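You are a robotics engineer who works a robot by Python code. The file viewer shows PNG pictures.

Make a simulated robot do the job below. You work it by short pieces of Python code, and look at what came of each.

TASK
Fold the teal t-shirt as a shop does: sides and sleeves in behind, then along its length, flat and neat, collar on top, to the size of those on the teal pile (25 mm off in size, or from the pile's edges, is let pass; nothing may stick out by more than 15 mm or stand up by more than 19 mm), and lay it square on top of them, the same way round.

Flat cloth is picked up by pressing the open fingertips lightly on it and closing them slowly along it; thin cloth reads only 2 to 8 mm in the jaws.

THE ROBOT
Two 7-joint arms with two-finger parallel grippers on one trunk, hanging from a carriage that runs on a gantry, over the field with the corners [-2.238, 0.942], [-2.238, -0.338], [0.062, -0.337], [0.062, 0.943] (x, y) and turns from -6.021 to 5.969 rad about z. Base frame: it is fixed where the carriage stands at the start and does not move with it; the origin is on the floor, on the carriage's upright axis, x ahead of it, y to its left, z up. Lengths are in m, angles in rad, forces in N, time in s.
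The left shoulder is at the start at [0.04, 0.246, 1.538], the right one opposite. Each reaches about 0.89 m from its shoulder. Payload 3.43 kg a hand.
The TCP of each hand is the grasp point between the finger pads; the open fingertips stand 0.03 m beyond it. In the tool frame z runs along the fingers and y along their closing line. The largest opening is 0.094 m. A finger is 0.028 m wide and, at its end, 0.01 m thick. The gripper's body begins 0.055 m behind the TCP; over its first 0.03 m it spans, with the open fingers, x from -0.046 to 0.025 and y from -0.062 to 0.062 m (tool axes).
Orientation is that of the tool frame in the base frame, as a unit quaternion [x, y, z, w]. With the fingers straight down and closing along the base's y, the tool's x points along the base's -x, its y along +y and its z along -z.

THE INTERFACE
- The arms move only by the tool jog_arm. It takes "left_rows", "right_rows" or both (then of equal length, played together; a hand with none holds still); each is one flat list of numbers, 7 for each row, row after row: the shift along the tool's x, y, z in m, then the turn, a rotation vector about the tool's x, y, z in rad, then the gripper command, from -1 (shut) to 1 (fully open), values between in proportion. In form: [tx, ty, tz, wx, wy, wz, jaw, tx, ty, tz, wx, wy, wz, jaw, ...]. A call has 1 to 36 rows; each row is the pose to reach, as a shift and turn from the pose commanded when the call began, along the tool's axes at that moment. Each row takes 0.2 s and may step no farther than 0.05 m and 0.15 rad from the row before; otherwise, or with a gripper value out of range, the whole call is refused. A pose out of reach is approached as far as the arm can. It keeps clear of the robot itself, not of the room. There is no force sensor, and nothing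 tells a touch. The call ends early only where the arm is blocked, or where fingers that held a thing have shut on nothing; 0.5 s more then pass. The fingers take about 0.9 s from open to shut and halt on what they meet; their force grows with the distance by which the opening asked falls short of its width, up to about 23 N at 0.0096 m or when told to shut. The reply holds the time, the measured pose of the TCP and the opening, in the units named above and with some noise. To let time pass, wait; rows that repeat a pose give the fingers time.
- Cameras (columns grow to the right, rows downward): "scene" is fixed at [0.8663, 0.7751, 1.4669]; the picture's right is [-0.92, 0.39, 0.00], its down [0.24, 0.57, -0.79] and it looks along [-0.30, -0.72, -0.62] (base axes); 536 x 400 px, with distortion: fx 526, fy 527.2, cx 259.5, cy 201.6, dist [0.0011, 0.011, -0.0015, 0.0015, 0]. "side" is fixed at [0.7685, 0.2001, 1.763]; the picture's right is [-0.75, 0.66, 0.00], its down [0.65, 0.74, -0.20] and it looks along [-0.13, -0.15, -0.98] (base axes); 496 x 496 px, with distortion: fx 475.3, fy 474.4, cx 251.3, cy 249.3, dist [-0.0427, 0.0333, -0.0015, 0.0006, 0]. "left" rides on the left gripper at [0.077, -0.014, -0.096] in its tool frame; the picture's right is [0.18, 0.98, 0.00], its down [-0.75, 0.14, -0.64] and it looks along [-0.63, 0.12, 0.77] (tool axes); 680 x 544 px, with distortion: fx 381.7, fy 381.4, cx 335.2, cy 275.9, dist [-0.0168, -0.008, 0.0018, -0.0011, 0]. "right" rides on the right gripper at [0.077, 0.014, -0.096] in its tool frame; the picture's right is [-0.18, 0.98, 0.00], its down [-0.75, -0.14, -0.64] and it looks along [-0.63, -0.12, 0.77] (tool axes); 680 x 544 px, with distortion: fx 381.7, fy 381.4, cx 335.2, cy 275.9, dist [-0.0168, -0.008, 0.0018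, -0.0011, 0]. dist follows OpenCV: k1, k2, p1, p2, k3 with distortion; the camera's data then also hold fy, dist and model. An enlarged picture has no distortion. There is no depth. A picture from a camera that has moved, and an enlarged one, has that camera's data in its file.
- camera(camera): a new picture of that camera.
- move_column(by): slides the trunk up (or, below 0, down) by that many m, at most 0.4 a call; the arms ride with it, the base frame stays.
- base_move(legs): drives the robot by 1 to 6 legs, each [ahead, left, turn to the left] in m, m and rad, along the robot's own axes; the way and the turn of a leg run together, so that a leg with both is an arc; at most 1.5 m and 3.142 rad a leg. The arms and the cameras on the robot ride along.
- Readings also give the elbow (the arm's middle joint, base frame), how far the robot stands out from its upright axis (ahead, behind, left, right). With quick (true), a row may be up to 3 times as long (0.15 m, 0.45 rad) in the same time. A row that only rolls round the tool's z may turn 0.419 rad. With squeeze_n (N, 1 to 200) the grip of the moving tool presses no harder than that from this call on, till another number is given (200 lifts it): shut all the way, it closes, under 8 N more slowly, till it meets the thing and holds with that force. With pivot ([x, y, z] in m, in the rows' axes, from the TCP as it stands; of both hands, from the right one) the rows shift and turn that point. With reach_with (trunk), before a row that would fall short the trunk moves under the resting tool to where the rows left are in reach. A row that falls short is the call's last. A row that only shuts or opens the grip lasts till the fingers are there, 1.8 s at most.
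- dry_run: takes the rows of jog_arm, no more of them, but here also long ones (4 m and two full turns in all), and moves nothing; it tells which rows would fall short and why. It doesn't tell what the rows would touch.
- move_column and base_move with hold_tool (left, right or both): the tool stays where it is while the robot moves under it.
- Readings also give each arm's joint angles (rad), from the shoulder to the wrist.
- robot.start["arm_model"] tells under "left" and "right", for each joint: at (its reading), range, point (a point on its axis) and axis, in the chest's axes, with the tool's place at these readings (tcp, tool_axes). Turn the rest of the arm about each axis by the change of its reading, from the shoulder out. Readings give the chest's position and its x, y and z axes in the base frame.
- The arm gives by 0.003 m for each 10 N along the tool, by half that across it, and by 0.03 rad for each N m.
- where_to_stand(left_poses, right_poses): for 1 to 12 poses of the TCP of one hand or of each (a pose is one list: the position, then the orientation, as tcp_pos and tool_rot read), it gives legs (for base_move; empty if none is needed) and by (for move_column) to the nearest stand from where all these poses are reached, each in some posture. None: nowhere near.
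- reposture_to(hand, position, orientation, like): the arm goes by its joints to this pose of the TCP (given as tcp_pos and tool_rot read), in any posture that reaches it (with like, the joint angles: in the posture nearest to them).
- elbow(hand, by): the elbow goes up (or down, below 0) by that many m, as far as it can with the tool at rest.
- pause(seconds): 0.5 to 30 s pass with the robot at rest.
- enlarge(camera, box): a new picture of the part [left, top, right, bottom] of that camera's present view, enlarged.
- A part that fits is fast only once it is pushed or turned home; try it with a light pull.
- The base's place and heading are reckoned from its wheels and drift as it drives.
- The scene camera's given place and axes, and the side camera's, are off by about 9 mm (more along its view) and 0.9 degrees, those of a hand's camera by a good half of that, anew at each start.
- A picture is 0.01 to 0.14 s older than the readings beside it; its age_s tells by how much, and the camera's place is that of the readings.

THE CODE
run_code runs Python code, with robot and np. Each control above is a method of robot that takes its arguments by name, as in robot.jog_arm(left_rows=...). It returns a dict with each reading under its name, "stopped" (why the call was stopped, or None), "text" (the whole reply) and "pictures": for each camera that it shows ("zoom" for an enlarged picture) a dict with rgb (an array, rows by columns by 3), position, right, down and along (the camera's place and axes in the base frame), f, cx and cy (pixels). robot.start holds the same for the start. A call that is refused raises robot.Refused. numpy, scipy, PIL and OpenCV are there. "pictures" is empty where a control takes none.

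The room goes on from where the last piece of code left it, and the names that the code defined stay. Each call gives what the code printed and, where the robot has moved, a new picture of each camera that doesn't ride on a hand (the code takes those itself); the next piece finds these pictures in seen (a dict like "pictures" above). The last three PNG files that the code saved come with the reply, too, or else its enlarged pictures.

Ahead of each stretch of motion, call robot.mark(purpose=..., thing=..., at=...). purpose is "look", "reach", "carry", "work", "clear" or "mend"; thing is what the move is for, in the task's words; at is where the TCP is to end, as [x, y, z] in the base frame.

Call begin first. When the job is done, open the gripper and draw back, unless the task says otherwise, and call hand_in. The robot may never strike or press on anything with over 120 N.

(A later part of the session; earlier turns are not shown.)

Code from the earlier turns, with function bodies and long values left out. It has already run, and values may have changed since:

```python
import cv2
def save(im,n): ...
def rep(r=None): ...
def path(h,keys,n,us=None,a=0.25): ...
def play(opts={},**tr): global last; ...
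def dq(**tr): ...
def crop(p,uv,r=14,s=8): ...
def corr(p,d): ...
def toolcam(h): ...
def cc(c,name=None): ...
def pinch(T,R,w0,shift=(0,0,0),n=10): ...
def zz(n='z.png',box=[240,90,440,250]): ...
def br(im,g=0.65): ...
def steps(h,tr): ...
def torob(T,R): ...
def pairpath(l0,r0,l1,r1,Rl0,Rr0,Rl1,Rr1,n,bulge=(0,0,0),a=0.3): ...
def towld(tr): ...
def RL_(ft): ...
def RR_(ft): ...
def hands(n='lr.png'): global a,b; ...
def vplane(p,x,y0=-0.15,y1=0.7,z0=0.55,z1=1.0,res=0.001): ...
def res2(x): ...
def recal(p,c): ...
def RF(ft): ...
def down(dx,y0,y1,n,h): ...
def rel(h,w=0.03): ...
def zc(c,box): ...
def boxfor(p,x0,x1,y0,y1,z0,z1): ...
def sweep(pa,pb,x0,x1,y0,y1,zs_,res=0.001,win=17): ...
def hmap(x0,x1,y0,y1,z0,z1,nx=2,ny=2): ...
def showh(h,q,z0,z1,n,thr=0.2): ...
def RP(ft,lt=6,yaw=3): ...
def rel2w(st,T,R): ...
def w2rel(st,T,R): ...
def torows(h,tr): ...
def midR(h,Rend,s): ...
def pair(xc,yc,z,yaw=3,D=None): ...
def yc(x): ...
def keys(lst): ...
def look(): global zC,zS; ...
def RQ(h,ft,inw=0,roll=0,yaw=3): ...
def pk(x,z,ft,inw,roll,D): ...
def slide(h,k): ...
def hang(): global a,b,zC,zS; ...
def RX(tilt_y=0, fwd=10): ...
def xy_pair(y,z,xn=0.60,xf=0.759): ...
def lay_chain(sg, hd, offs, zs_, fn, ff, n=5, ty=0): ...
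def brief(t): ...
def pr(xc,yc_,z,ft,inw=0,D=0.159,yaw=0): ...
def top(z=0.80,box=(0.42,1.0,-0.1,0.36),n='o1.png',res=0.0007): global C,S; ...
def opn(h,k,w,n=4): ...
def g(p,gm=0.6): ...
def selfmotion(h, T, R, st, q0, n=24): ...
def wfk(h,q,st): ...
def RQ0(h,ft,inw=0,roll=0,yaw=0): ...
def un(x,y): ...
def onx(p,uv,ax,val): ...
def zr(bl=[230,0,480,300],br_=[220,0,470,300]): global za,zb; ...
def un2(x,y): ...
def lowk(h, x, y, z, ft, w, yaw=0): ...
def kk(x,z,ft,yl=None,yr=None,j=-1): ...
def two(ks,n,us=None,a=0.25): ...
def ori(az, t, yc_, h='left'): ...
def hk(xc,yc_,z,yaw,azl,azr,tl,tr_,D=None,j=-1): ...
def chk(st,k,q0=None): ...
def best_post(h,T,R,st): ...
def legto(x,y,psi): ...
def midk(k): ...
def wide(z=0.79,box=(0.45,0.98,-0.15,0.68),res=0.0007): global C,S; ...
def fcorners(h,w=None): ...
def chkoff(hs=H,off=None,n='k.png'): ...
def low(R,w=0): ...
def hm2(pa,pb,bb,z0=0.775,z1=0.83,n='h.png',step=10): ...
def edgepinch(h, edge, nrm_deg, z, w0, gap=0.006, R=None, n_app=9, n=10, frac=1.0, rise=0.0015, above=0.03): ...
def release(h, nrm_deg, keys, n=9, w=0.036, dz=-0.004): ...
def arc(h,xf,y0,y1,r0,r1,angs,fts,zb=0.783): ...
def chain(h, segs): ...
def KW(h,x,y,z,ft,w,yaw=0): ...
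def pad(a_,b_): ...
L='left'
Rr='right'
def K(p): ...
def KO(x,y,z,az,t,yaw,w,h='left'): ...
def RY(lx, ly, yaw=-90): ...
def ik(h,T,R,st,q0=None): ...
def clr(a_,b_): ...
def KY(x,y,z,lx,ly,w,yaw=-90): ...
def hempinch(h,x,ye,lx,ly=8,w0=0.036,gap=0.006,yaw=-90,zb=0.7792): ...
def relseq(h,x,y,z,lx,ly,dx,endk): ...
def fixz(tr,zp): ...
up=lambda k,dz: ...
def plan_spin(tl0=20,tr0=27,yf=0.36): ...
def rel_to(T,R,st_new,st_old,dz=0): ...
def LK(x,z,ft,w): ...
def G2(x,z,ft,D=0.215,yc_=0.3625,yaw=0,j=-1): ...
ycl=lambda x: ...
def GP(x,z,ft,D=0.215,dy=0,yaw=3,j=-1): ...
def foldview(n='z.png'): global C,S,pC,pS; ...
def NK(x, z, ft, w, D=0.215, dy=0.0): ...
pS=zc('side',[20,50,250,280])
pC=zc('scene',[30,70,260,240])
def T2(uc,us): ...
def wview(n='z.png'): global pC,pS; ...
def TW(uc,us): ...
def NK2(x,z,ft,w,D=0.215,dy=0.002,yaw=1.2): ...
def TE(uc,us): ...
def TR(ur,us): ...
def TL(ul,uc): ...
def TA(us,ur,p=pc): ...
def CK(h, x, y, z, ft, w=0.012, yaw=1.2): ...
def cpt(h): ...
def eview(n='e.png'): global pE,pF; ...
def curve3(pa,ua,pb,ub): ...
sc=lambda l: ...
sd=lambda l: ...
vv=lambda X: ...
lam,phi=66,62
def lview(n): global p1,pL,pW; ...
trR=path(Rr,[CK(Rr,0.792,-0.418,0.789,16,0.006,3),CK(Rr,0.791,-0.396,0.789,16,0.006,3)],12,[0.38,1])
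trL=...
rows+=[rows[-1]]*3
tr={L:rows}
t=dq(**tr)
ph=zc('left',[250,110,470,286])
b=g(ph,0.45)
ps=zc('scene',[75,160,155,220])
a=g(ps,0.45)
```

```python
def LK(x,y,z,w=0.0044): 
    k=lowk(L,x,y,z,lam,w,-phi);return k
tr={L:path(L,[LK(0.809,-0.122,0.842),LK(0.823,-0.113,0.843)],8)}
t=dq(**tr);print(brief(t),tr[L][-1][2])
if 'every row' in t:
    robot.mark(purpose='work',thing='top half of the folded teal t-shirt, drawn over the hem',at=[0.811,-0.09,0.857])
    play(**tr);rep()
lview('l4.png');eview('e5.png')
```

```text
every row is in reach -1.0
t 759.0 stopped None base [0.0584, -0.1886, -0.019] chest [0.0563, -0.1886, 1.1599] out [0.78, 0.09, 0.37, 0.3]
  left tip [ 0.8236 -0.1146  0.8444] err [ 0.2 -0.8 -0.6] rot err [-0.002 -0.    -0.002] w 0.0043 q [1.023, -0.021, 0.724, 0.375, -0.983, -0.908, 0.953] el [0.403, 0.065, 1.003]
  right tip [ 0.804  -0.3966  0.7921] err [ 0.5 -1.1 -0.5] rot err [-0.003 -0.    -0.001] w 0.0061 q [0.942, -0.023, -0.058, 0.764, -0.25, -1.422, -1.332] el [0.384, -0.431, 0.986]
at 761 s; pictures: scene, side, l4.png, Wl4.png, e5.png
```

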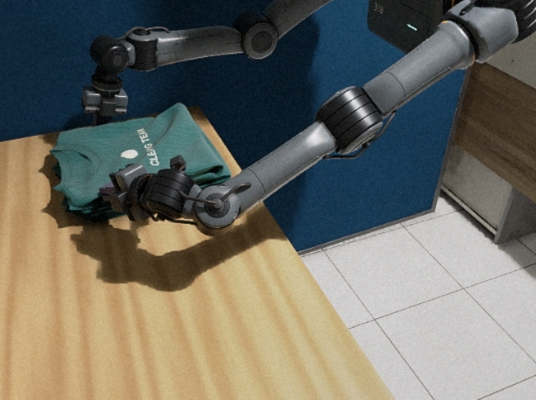

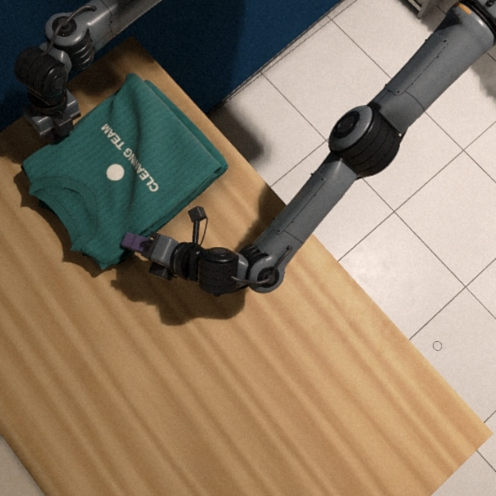

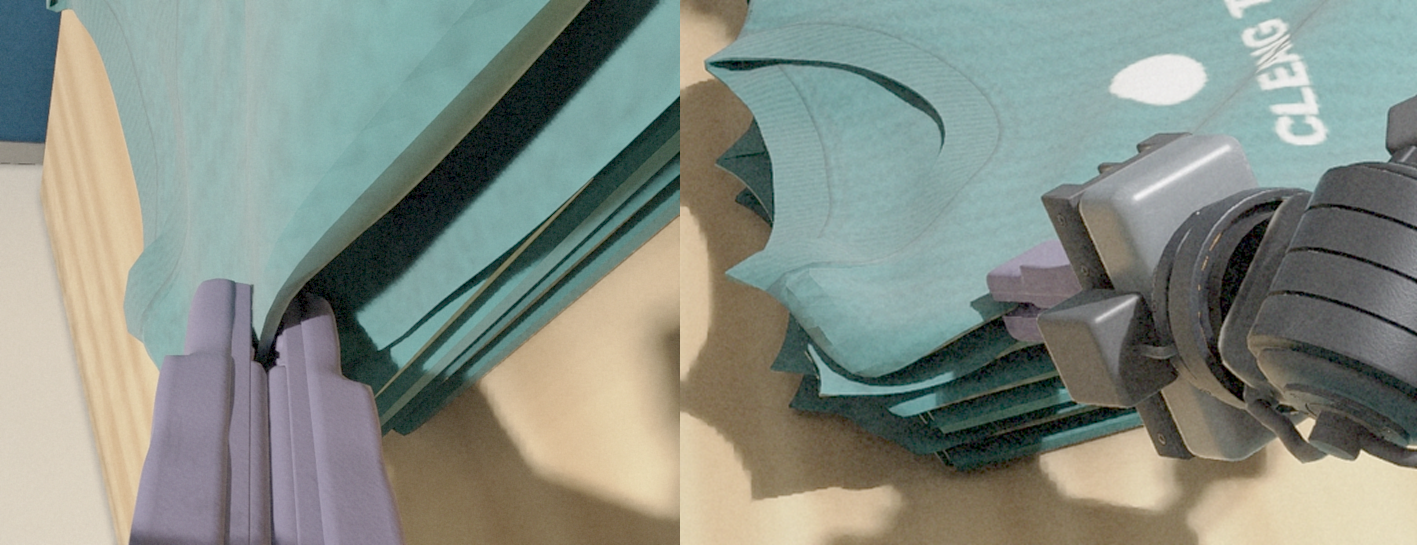

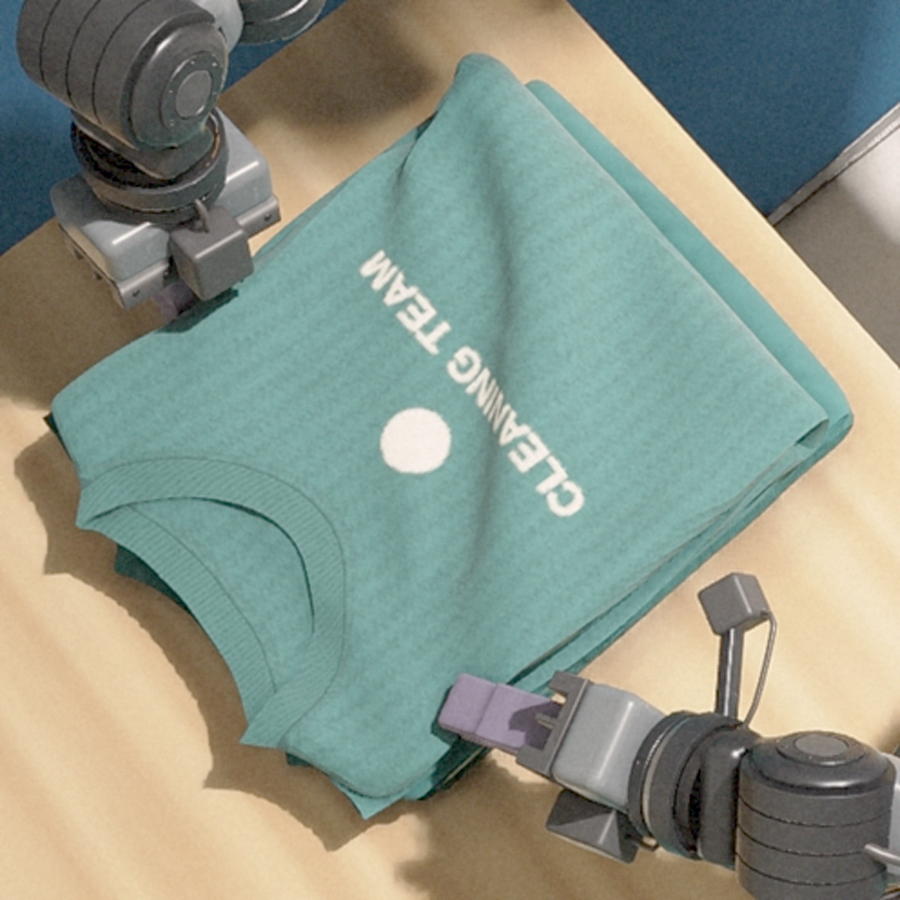

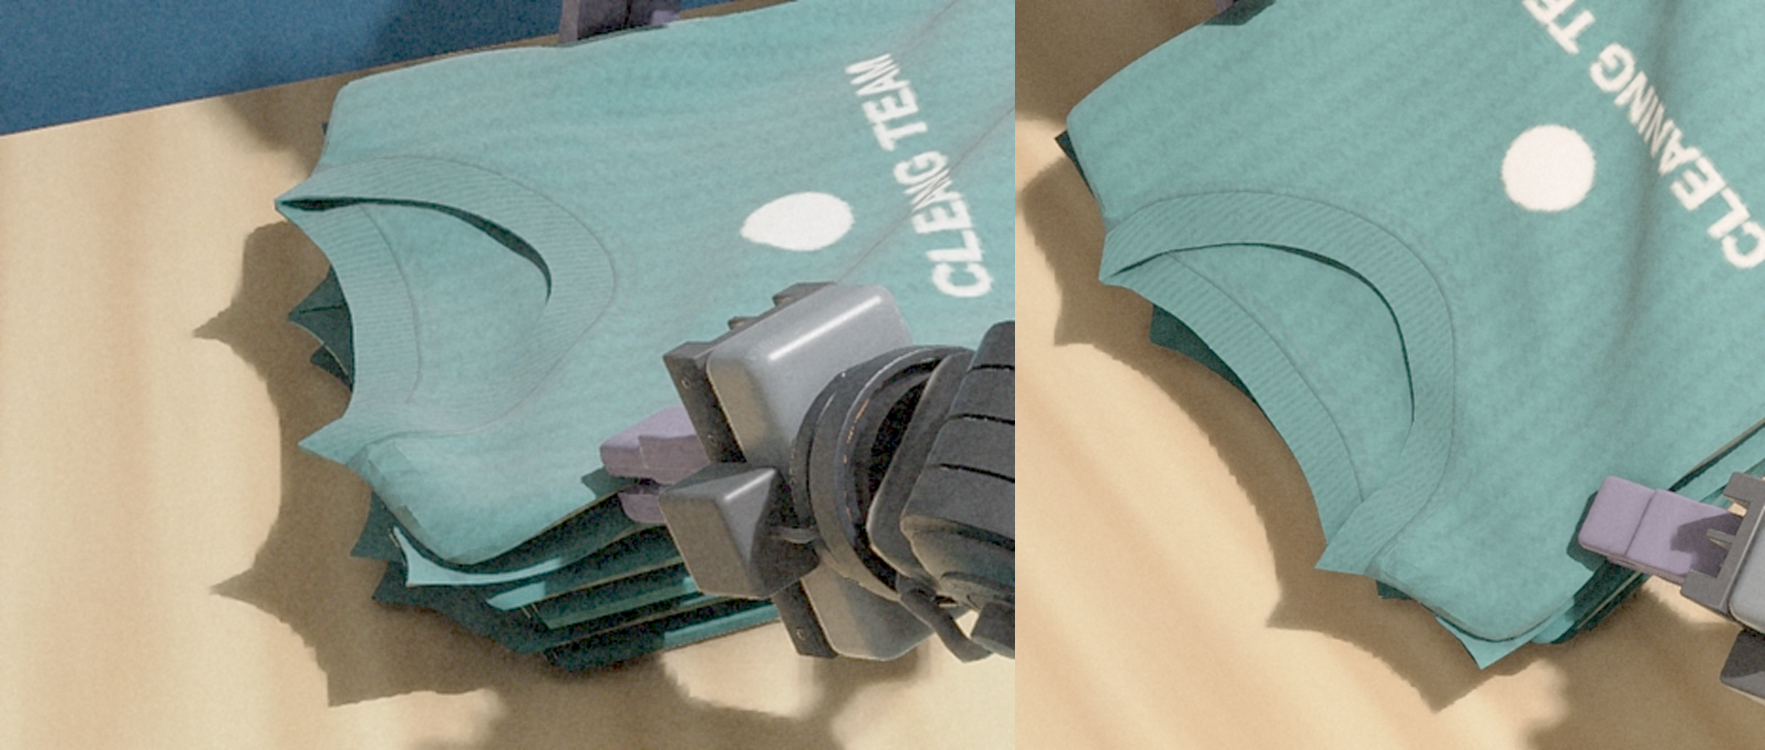

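```python
for nm,uc,us in (('pk Lcollar',(298,445),(1316,568)),('pk Rcollar',(274,204),(1098,277)),('pk Lhem',(408,585),(1480,667)),('pk Lsh',(455,560),(1495,638)),('pk Rhem',(322,125),(1055,137)),('pk Rsh',(345,88),(1070,115)),('p2 Lcollar',(351,553),(1379,595)),('p2 Rcollar',(288,318),(1151,340))):
    print(nm,TE(uc,us))
wview('z4.png');foldview('f4.png')
h,q=hmap(0.57,0.93,-0.41,-0.09,0.815,0.885);showh(h,q,0.815,0.875,'h4.png')
```

```text
pk Lcollar (array([ 0.9229, -0.177 ,  0.8333]), array([0.0001, 0.0001]))
pk Rcollar (array([ 0.9184, -0.3304,  0.8303]), array([0.0004, 0.0004]))
pk Lhem (array([ 0.8999, -0.108 ,  0.822 ]), array([0.0002, 0.0002]))
pk Lsh (array([ 0.8867, -0.1124,  0.8244]), array([0.0012, 0.0012]))
pk Rhem (array([ 0.8985, -0.396 ,  0.8209]), array([0.0003, 0.0003]))
pk Rsh (array([ 0.8869, -0.3896,  0.8371]), array([0.0003, 0.0003]))
p2 Lcollar (array([ 0.9163, -0.1661,  0.7968]), array([0., 0.]))
p2 Rcollar (array([ 0.9233, -0.3141,  0.7946]), array([0.0004, 0.0004]))
at 763 s; pictures: z4.png, f4.png, h4.png
```

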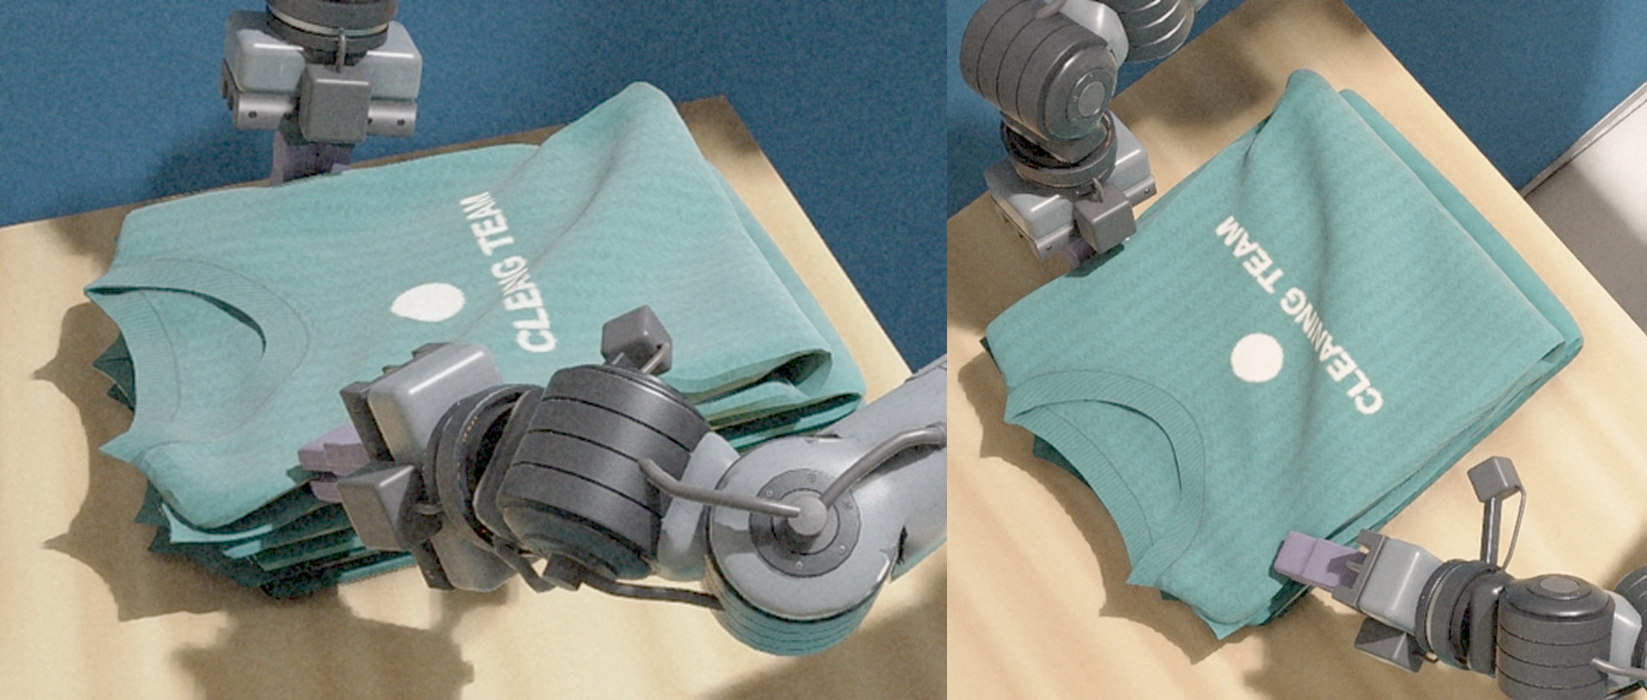

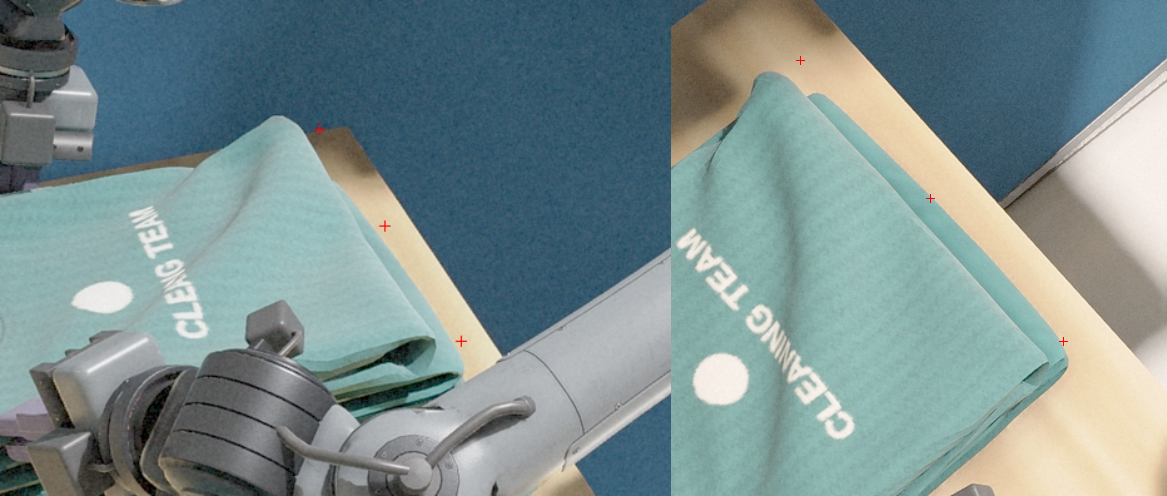

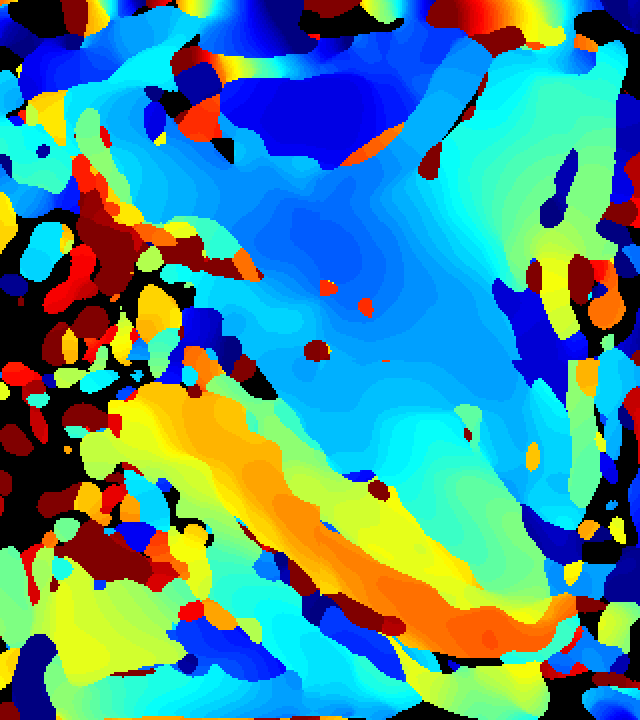

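```python
ks=[CK(Rr,0.792,-0.414,0.791,16,0.006,3),CK(Rr,0.788,-0.420,0.83,18,0.006,3),CK(Rr,0.770,-0.405,0.885,20,0.006,3)]
tr={Rr:path(Rr,ks,10,[0.3,0.62,1])}
t=dq(**tr);print(brief(t))
if 'every row' in t:
    robot.mark(purpose='clear',thing='right side of the teal pile',at=[0.771,-0.405,0.918])
    play(**tr);rep()
wview('z5.png');pR=cc('right');save(g(pR,0.5),'r5.png')
```

```text
every row is in reach
t 765.8 stopped None base [0.0584, -0.1886, -0.019] chest [0.0563, -0.1885, 1.1599] out [0.78, 0.09, 0.37, 0.31]
  left tip [ 0.8236 -0.1145  0.8444] err [ 0.2 -0.7 -0.6] rot err [-0.002 -0.    -0.002] w 0.0043 q [1.023, -0.023, 0.724, 0.375, -0.984, -0.908, 0.955] el [0.403, 0.065, 1.003]
  right tip [ 0.7822 -0.4049  0.8886] err [-0.1 -0.3 -0.8] rot err [-0.007 -0.002 -0.002] w 0.0061 q [0.874, -0.044, 0.028, 1.147, -0.339, -1.676, -1.302] el [0.372, -0.426, 0.967]
at 767 s; pictures: scene, side, z5.png, r5.png
```

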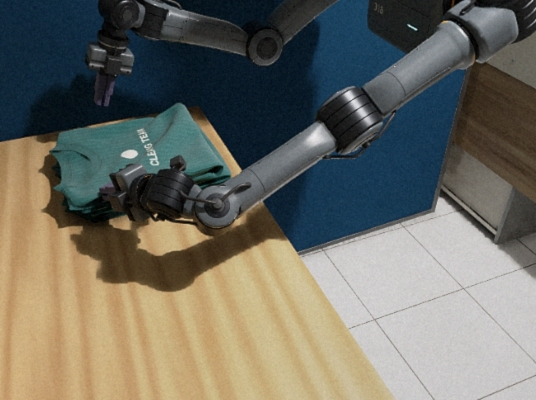

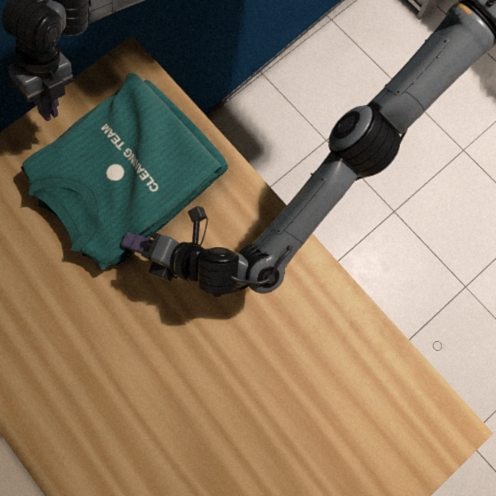

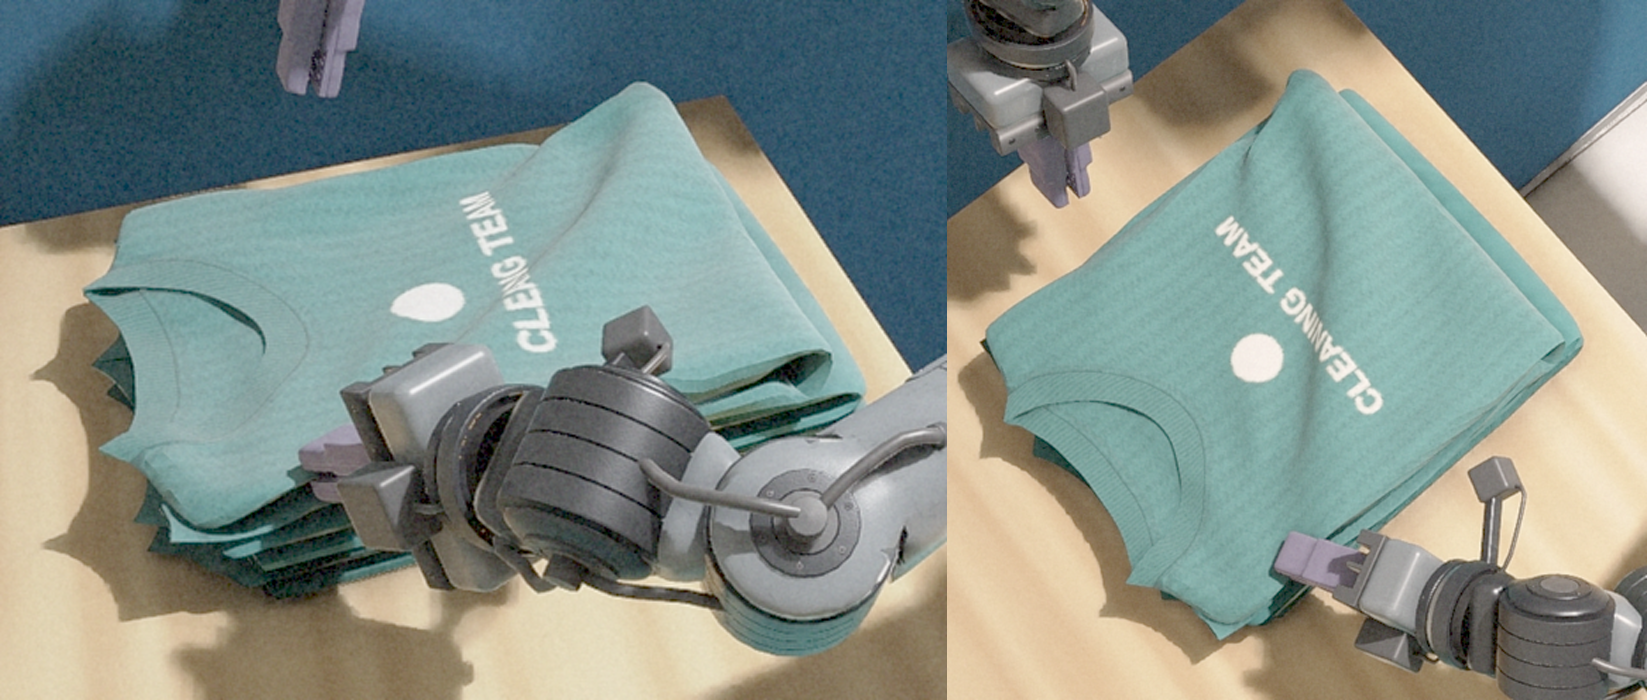

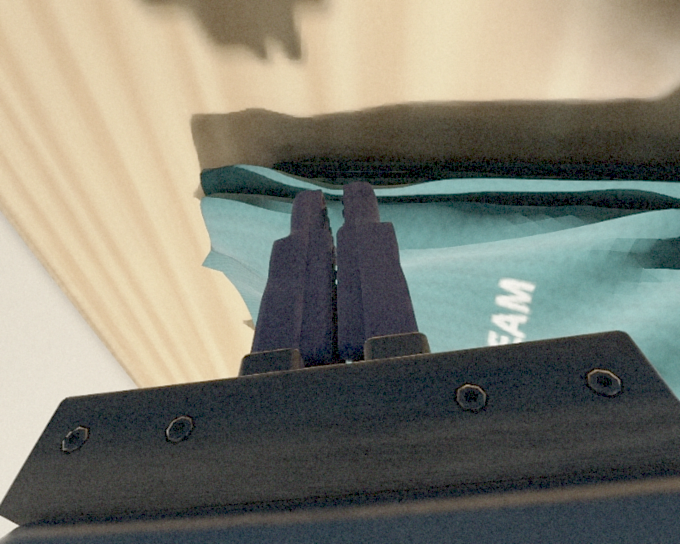

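```python
ks=[CK(Rr,0.68,-0.365,0.897,28,0.006,3),CK(Rr,0.614,-0.345,0.880,34,0.006,3),CK(Rr,0.616,-0.343,0.839,35,0.006,3),CK(Rr,0.66,-0.341,0.835,35,0.006,3),CK(Rr,0.725,-0.338,0.834,35,0.006,3)]
tr={Rr:path(Rr,ks,24,[0.2,0.38,0.55,0.73,1],0.15)}
t=dq(**tr);print(brief(t),steps(Rr,tr[Rr]))
if 'every row' in t:
    robot.mark(purpose='work',thing='ridge in the top of the folded teal t-shirt, smoothed out',at=[0.718,-0.338,0.866])
    play(**tr);rep()
wview('z6.png');pR=cc('right');save(g(pR,0.5),'r6.png')
```

```text
every row is in reach (np.float64(0.0249), 0.033)
t 772.1 stopped None base [0.0584, -0.1886, -0.019] chest [0.0562, -0.1884, 1.16] out [0.78, 0.09, 0.37, 0.31]
  left tip [ 0.8235 -0.1144  0.8443] err [ 0.1 -0.6 -0.7] rot err [-0.002 -0.    -0.002] w 0.0043 q [1.023, -0.023, 0.724, 0.375, -0.983, -0.908, 0.953] el [0.403, 0.065, 1.003]
  right tip [ 0.7358 -0.3379  0.841 ] err [ 0.2 -0.4 -0.4] rot err [-0.002  0.004 -0.005] w 0.0061 q [0.534, 0.014, -0.222, 1.541, -0.278, -1.454, -1.126] el [0.291, -0.436, 0.884]
at 773 s; pictures: scene, side, z6.png, r6.png
```

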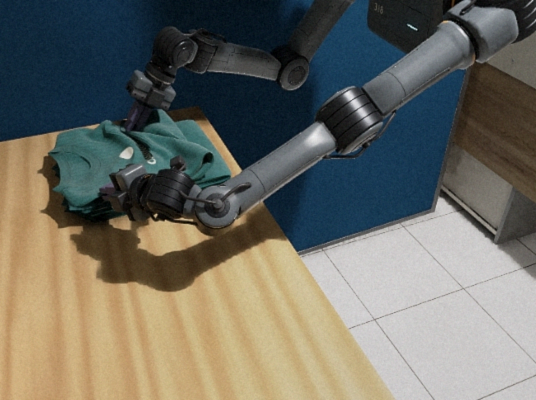

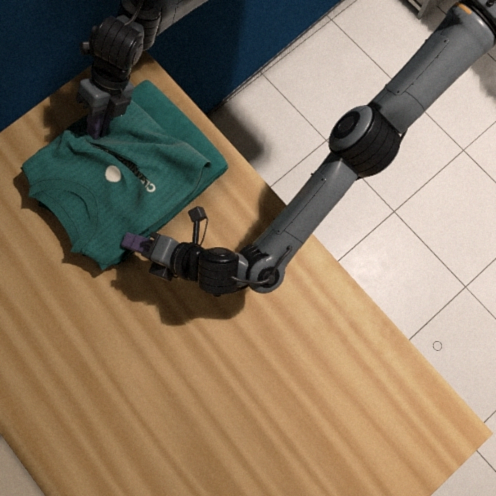

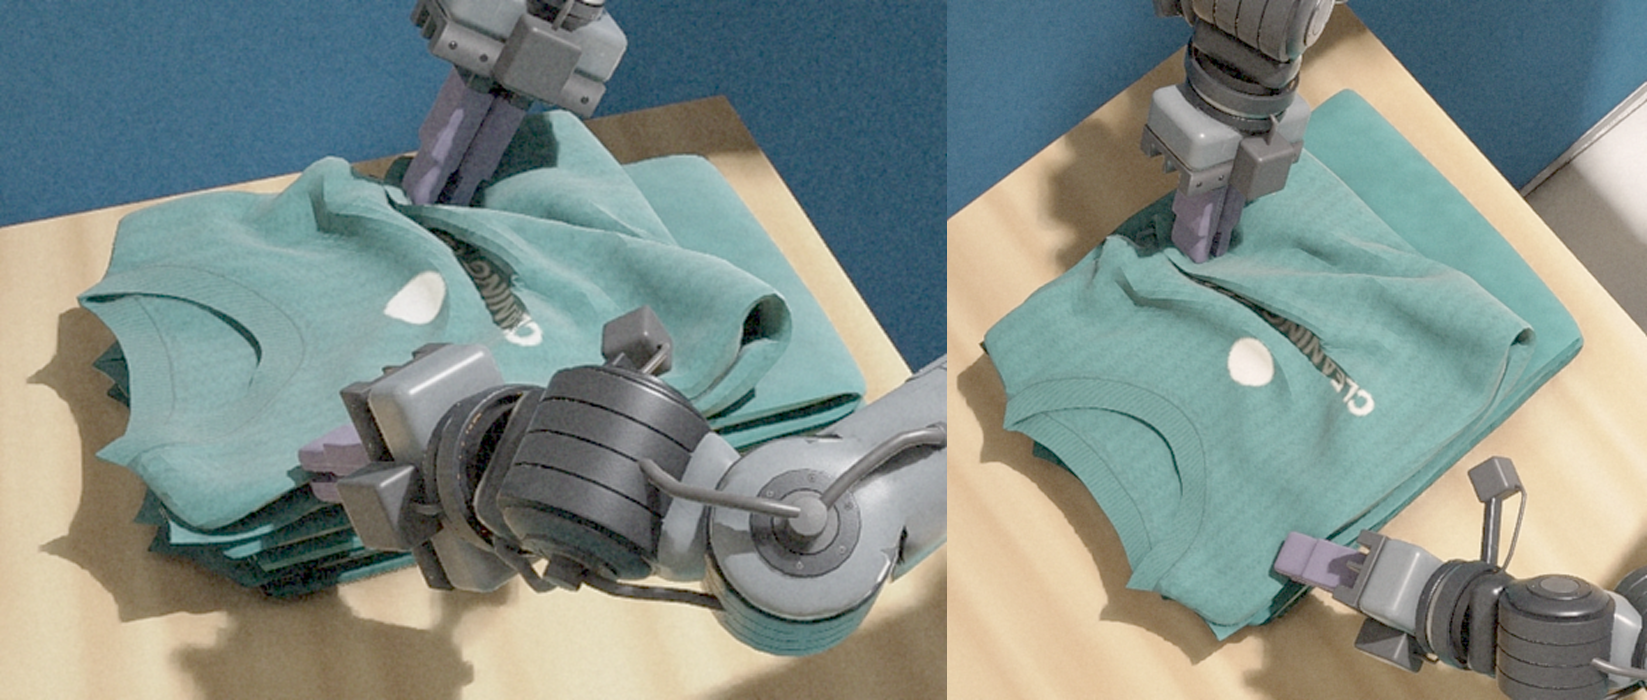

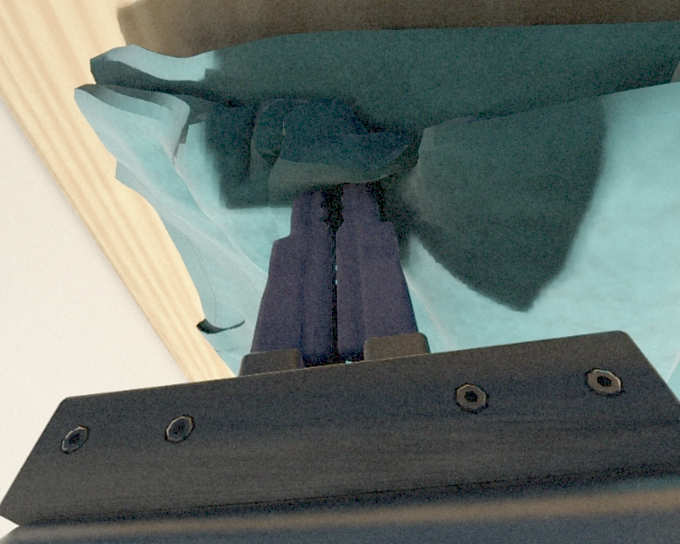

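```python
tr={Rr:path(Rr,[CK(Rr,0.668,-0.341,0.834,35,0.006,3)],9)}
t=dq(**tr);print(brief(t),steps(Rr,tr[Rr]))
if 'every row' in t:
    robot.mark(purpose='mend',thing='bunched top half of the folded teal t-shirt, drawn back',at=[0.661,-0.341,0.866])
    play(**tr);rep()
wview('z7.png');pR=cc('right');save(g(pR,0.5),'r7.png')
```

```text
every row is in reach (np.float64(0.0081), 0.0)
t 777.7 stopped None base [0.0584, -0.1886, -0.019] chest [0.0563, -0.1884, 1.16] out [0.78, 0.09, 0.37, 0.31]
  left tip [ 0.8236 -0.1143  0.8444] err [ 0.2 -0.5 -0.6] rot err [-0.001  0.    -0.002] w 0.0043 q [1.023, -0.021, 0.724, 0.375, -0.983, -0.908, 0.953] el [0.403, 0.065, 1.003]
  right tip [ 0.6795 -0.3405  0.8408] err [ 0.8  0.  -0.6] rot err [-0.001  0.    -0.007] w 0.0058 q [0.384, 0.024, -0.213, 1.77, -0.3, -1.536, -1.112] el [0.247, -0.439, 0.857]
at 779 s; pictures: scene, side, z7.png, r7.png
```

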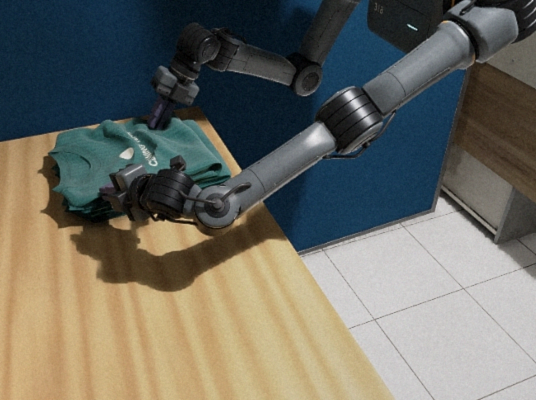

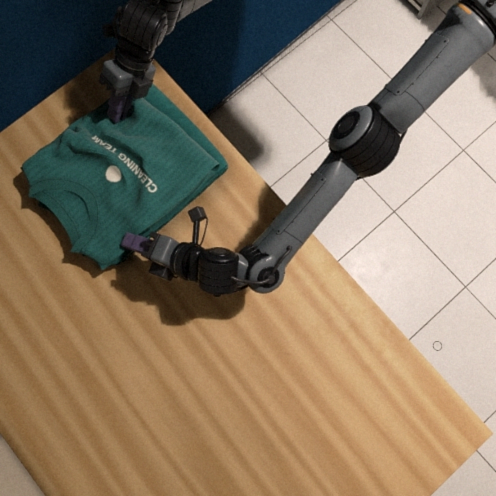

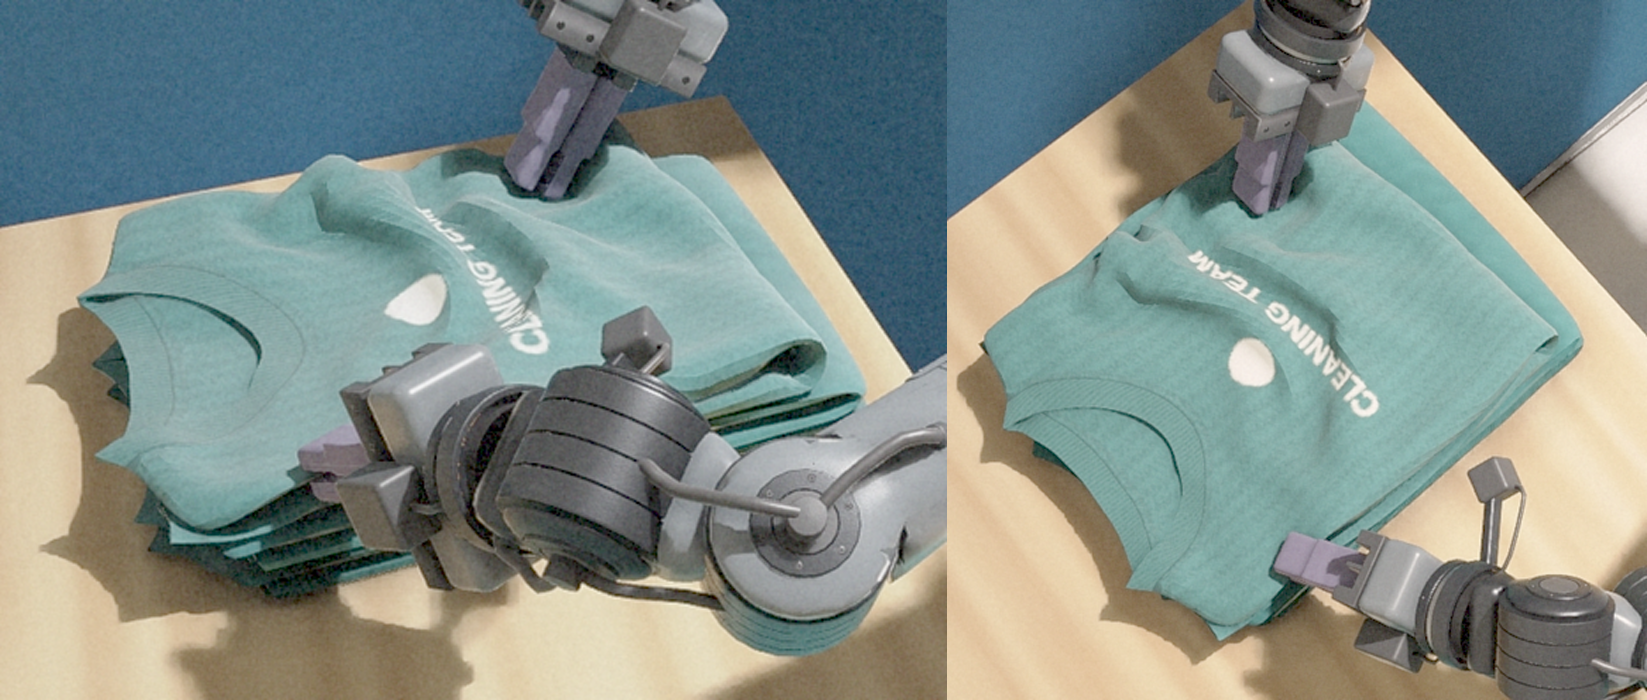

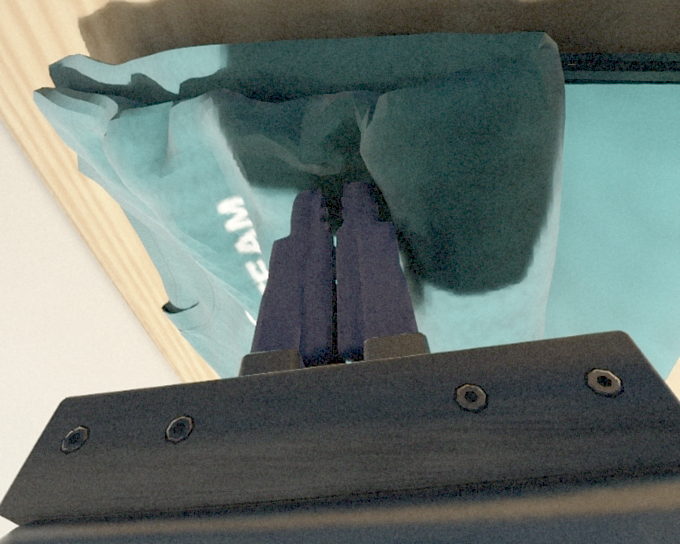

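```python
tr={Rr:path(Rr,[CK(Rr,0.628,-0.344,0.835,35,0.006,3)],8)}
t=dq(**tr);print(brief(t),steps(Rr,tr[Rr]))
if 'every row' in t:
    robot.mark(purpose='mend',thing='bunched top half of the folded teal t-shirt, drawn back',at=[0.621,-0.344,0.867])
    play(**tr);rep()
wview('z8.png');pR=cc('right');save(g(pR,0.5),'r8.png')
```

```text
every row is in reach (np.float64(0.0064), 0.0)
t 780.5 stopped None base [0.0585, -0.1886, -0.019] chest [0.0564, -0.1884, 1.16] out [0.78, 0.09, 0.37, 0.31]
  left tip [ 0.8238 -0.1143  0.8445] err [ 0.4 -0.5 -0.5] rot err [-0.002 -0.    -0.002] w 0.0043 q [1.023, -0.023, 0.724, 0.375, -0.983, -0.908, 0.953] el [0.403, 0.065, 1.003]
  right tip [ 0.6391 -0.344   0.8411] err [ 0.5 -0.4 -1.3] rot err [-0.002  0.002 -0.007] w 0.0058 q [0.279, 0.028, -0.204, 1.92, -0.314, -1.585, -1.108] el [0.215, -0.441, 0.843]
at 781 s; pictures: scene, side, z8.png, r8.png
```

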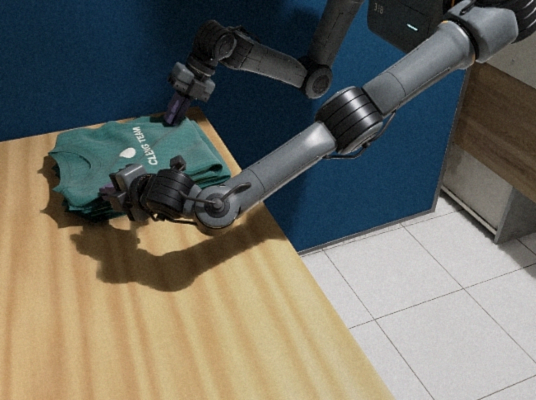

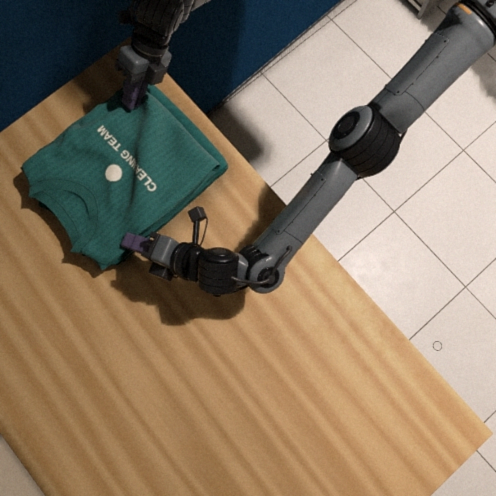

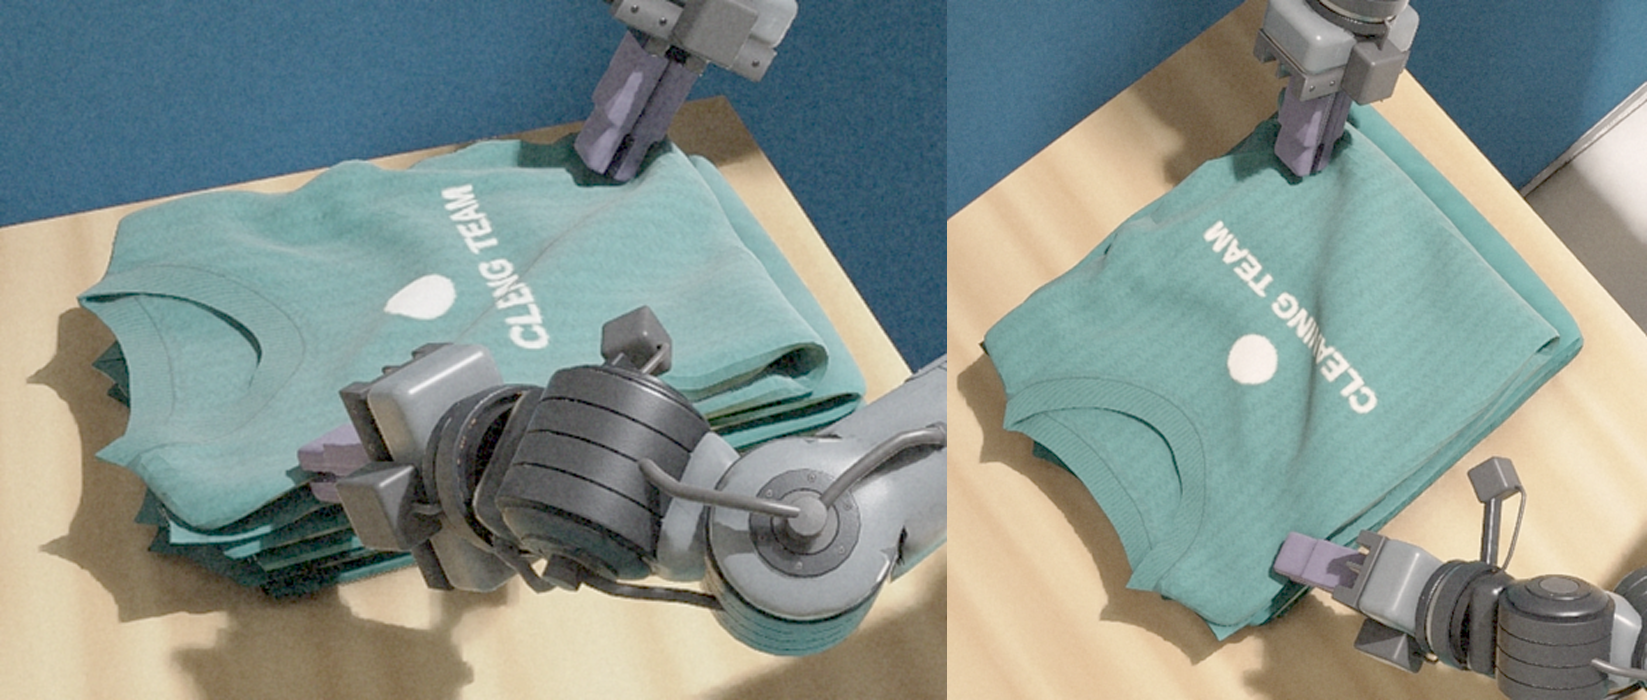

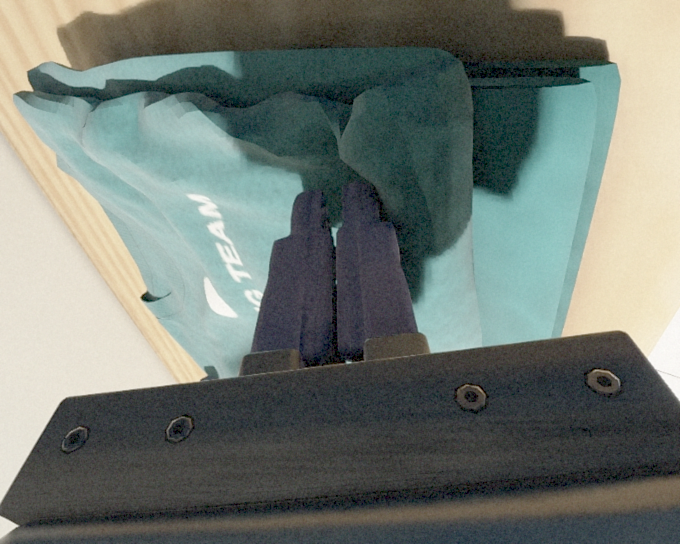

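```python
ks=[CK(Rr,0.630,-0.344,0.875,35,0.006,3),CK(Rr,0.73,-0.348,0.895,35,0.006,3),CK(Rr,0.840,-0.352,0.872,35,0.006,3),CK(Rr,0.846,-0.352,0.834,35,0.006,3),CK(Rr,0.860,-0.352,0.832,35,0.006,3)]
tr={Rr:path(Rr,ks,20,[0.15,0.37,0.6,0.8,1],0.15)}
t=dq(**tr);print(brief(t),steps(Rr,tr[Rr]))
if 'every row' in t:
    robot.mark(purpose='mend',thing='right shoulder of the folded teal t-shirt, drawn forward',at=[0.853,-0.352,0.864])
    play(**tr);rep()
wview('z9.png');pR=cc('right');save(g(pR,0.5),'r9.png')
```

```text
every row is in reach (np.float64(0.0349), 0.0)
t 784.8 stopped None base [0.0584, -0.1886, -0.019] chest [0.0564, -0.1884, 1.16] out [0.83, 0.09, 0.37, 0.3]
  left tip [ 0.8237 -0.1144  0.8444] err [ 0.3 -0.6 -0.6] rot err [-0.002 -0.    -0.002] w 0.0043 q [1.023, -0.023, 0.724, 0.375, -0.983, -0.908, 0.953] el [0.403, 0.065, 1.003]
  right tip [ 0.8709 -0.3523  0.8386] err [ 0.2 -0.7 -0.8] rot err [-0.003  0.001 -0.006] w 0.0061 q [0.977, -0.035, -0.211, 0.757, -0.178, -1.112, -1.255] el [0.39, -0.422, 0.996]
at 785 s; pictures: scene, side, z9.png, r9.png
```

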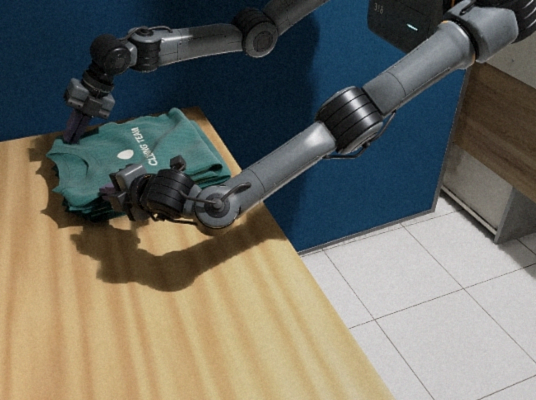

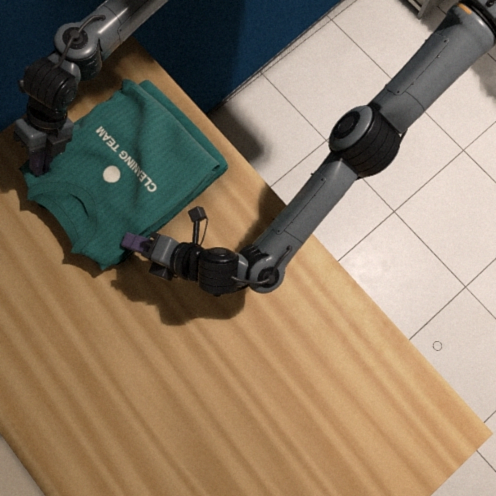

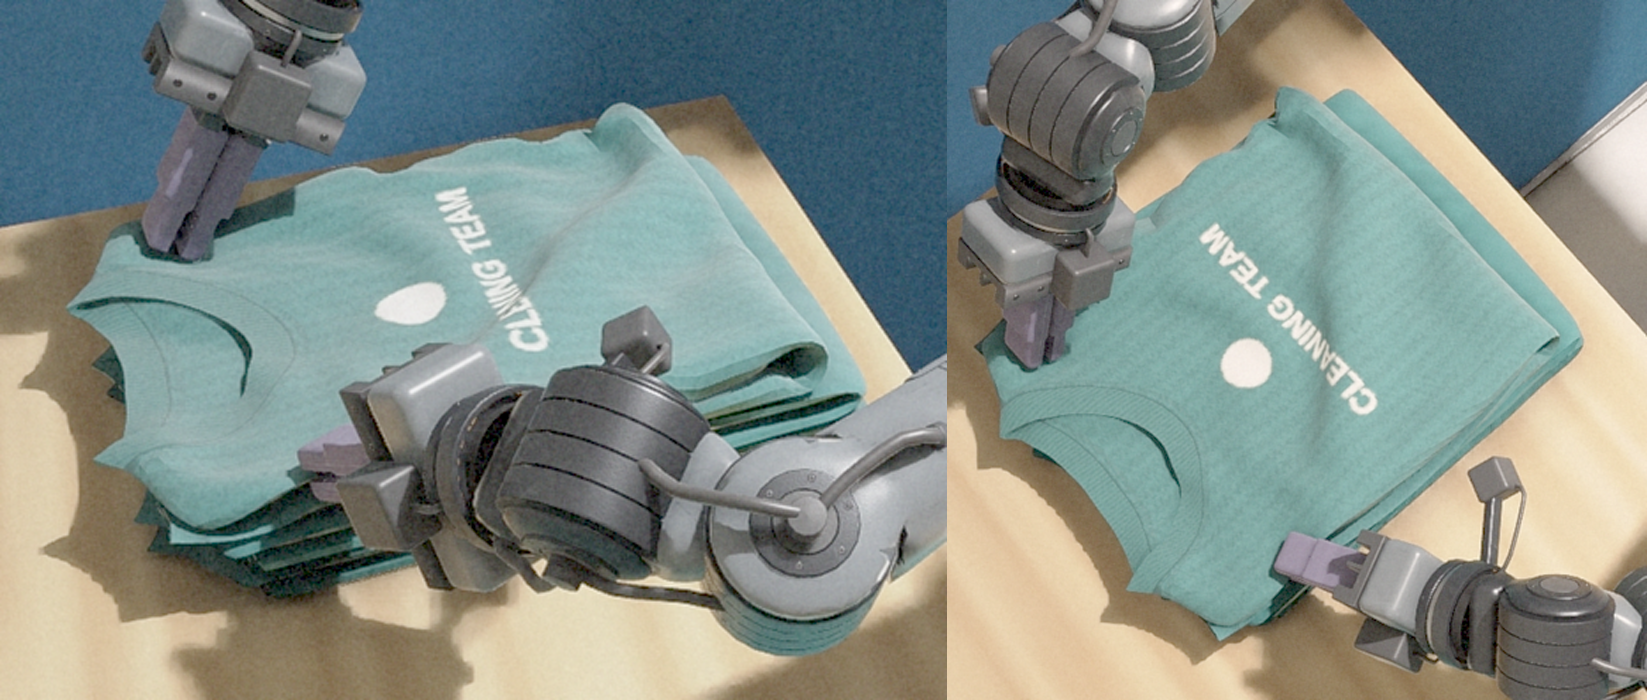

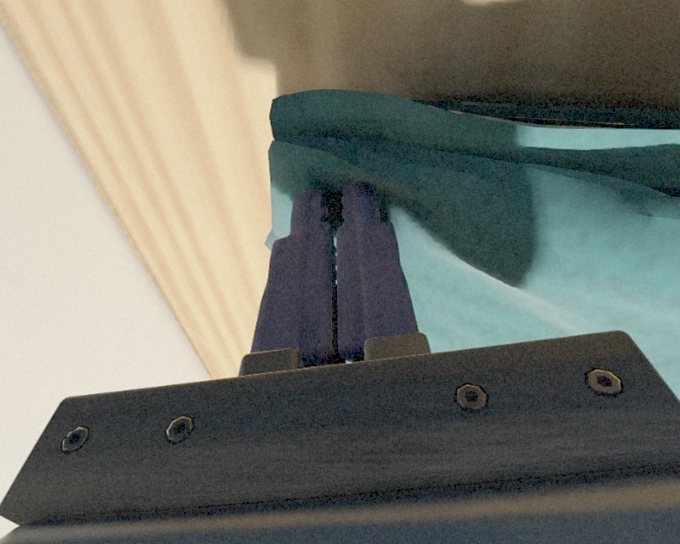

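```python
k1=pC['rgb'].shape[0]/700;k2=pS['rgb'].shape[0]/700
for nm,uc,us in (('Lcollar',(93,458),(1127,590)),('Rcollar',(66,304),(1000,437)),('Rsh',(107,235),(984,350)),('Rhorn',(615,103),(1286,88)),('Lfold',(828,357),(1558,338)),('pileL',(863,390),(1583,343)),('pileR',(705,157),(1350,91)),('Redge bump',(470,142),(1210,160)),('dot',(410,302),(1247,362))):
    print(nm,TW(uc,us))
h,q=hmap(0.57,0.93,-0.41,-0.09,0.815,0.885);showh(h,q,0.815,0.875,'h9.png')
ps=zc('side',[60,55,160,155]);pc=zc('scene',[100,90,210,172])
a=cv2.resize(g(ps,0.5),(700,700),interpolation=cv2.INTER_CUBIC);b=g(pc,0.5);b=cv2.resize(b,(int(b.shape[1]*700/b.shape[0]),700),interpolation=cv2.INTER_CUBIC)
save(np.hstack([a,b]),'c9.png')
```

```text
Lcollar (array([ 0.9261, -0.1732,  0.8318]), array([0.0003, 0.0003]))
Rcollar (array([ 0.928 , -0.3214,  0.8297]), array([0.0005, 0.0005]))
Rsh (array([ 0.9002, -0.381 ,  0.8317]), array([0.001, 0.001]))
Rhorn (array([ 0.6142, -0.3907,  0.851 ]), array([0.0018, 0.0018]))
Lfold (array([ 0.5822, -0.1182,  0.8366]), array([0.0006, 0.0006]))
pileL (array([ 0.5674, -0.1096,  0.8185]), array([0.0005, 0.0005]))
pileR (array([ 0.5689, -0.3827,  0.8102]), array([0.0012, 0.0012]))
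Redge bump (array([ 0.6949, -0.3857,  0.8451]), array([0.0066, 0.0066]))
dot (array([ 0.7626, -0.25  ,  0.8339]), array([0.0006, 0.0006]))
at 785 s; pictures: h9.png, c9.png
```

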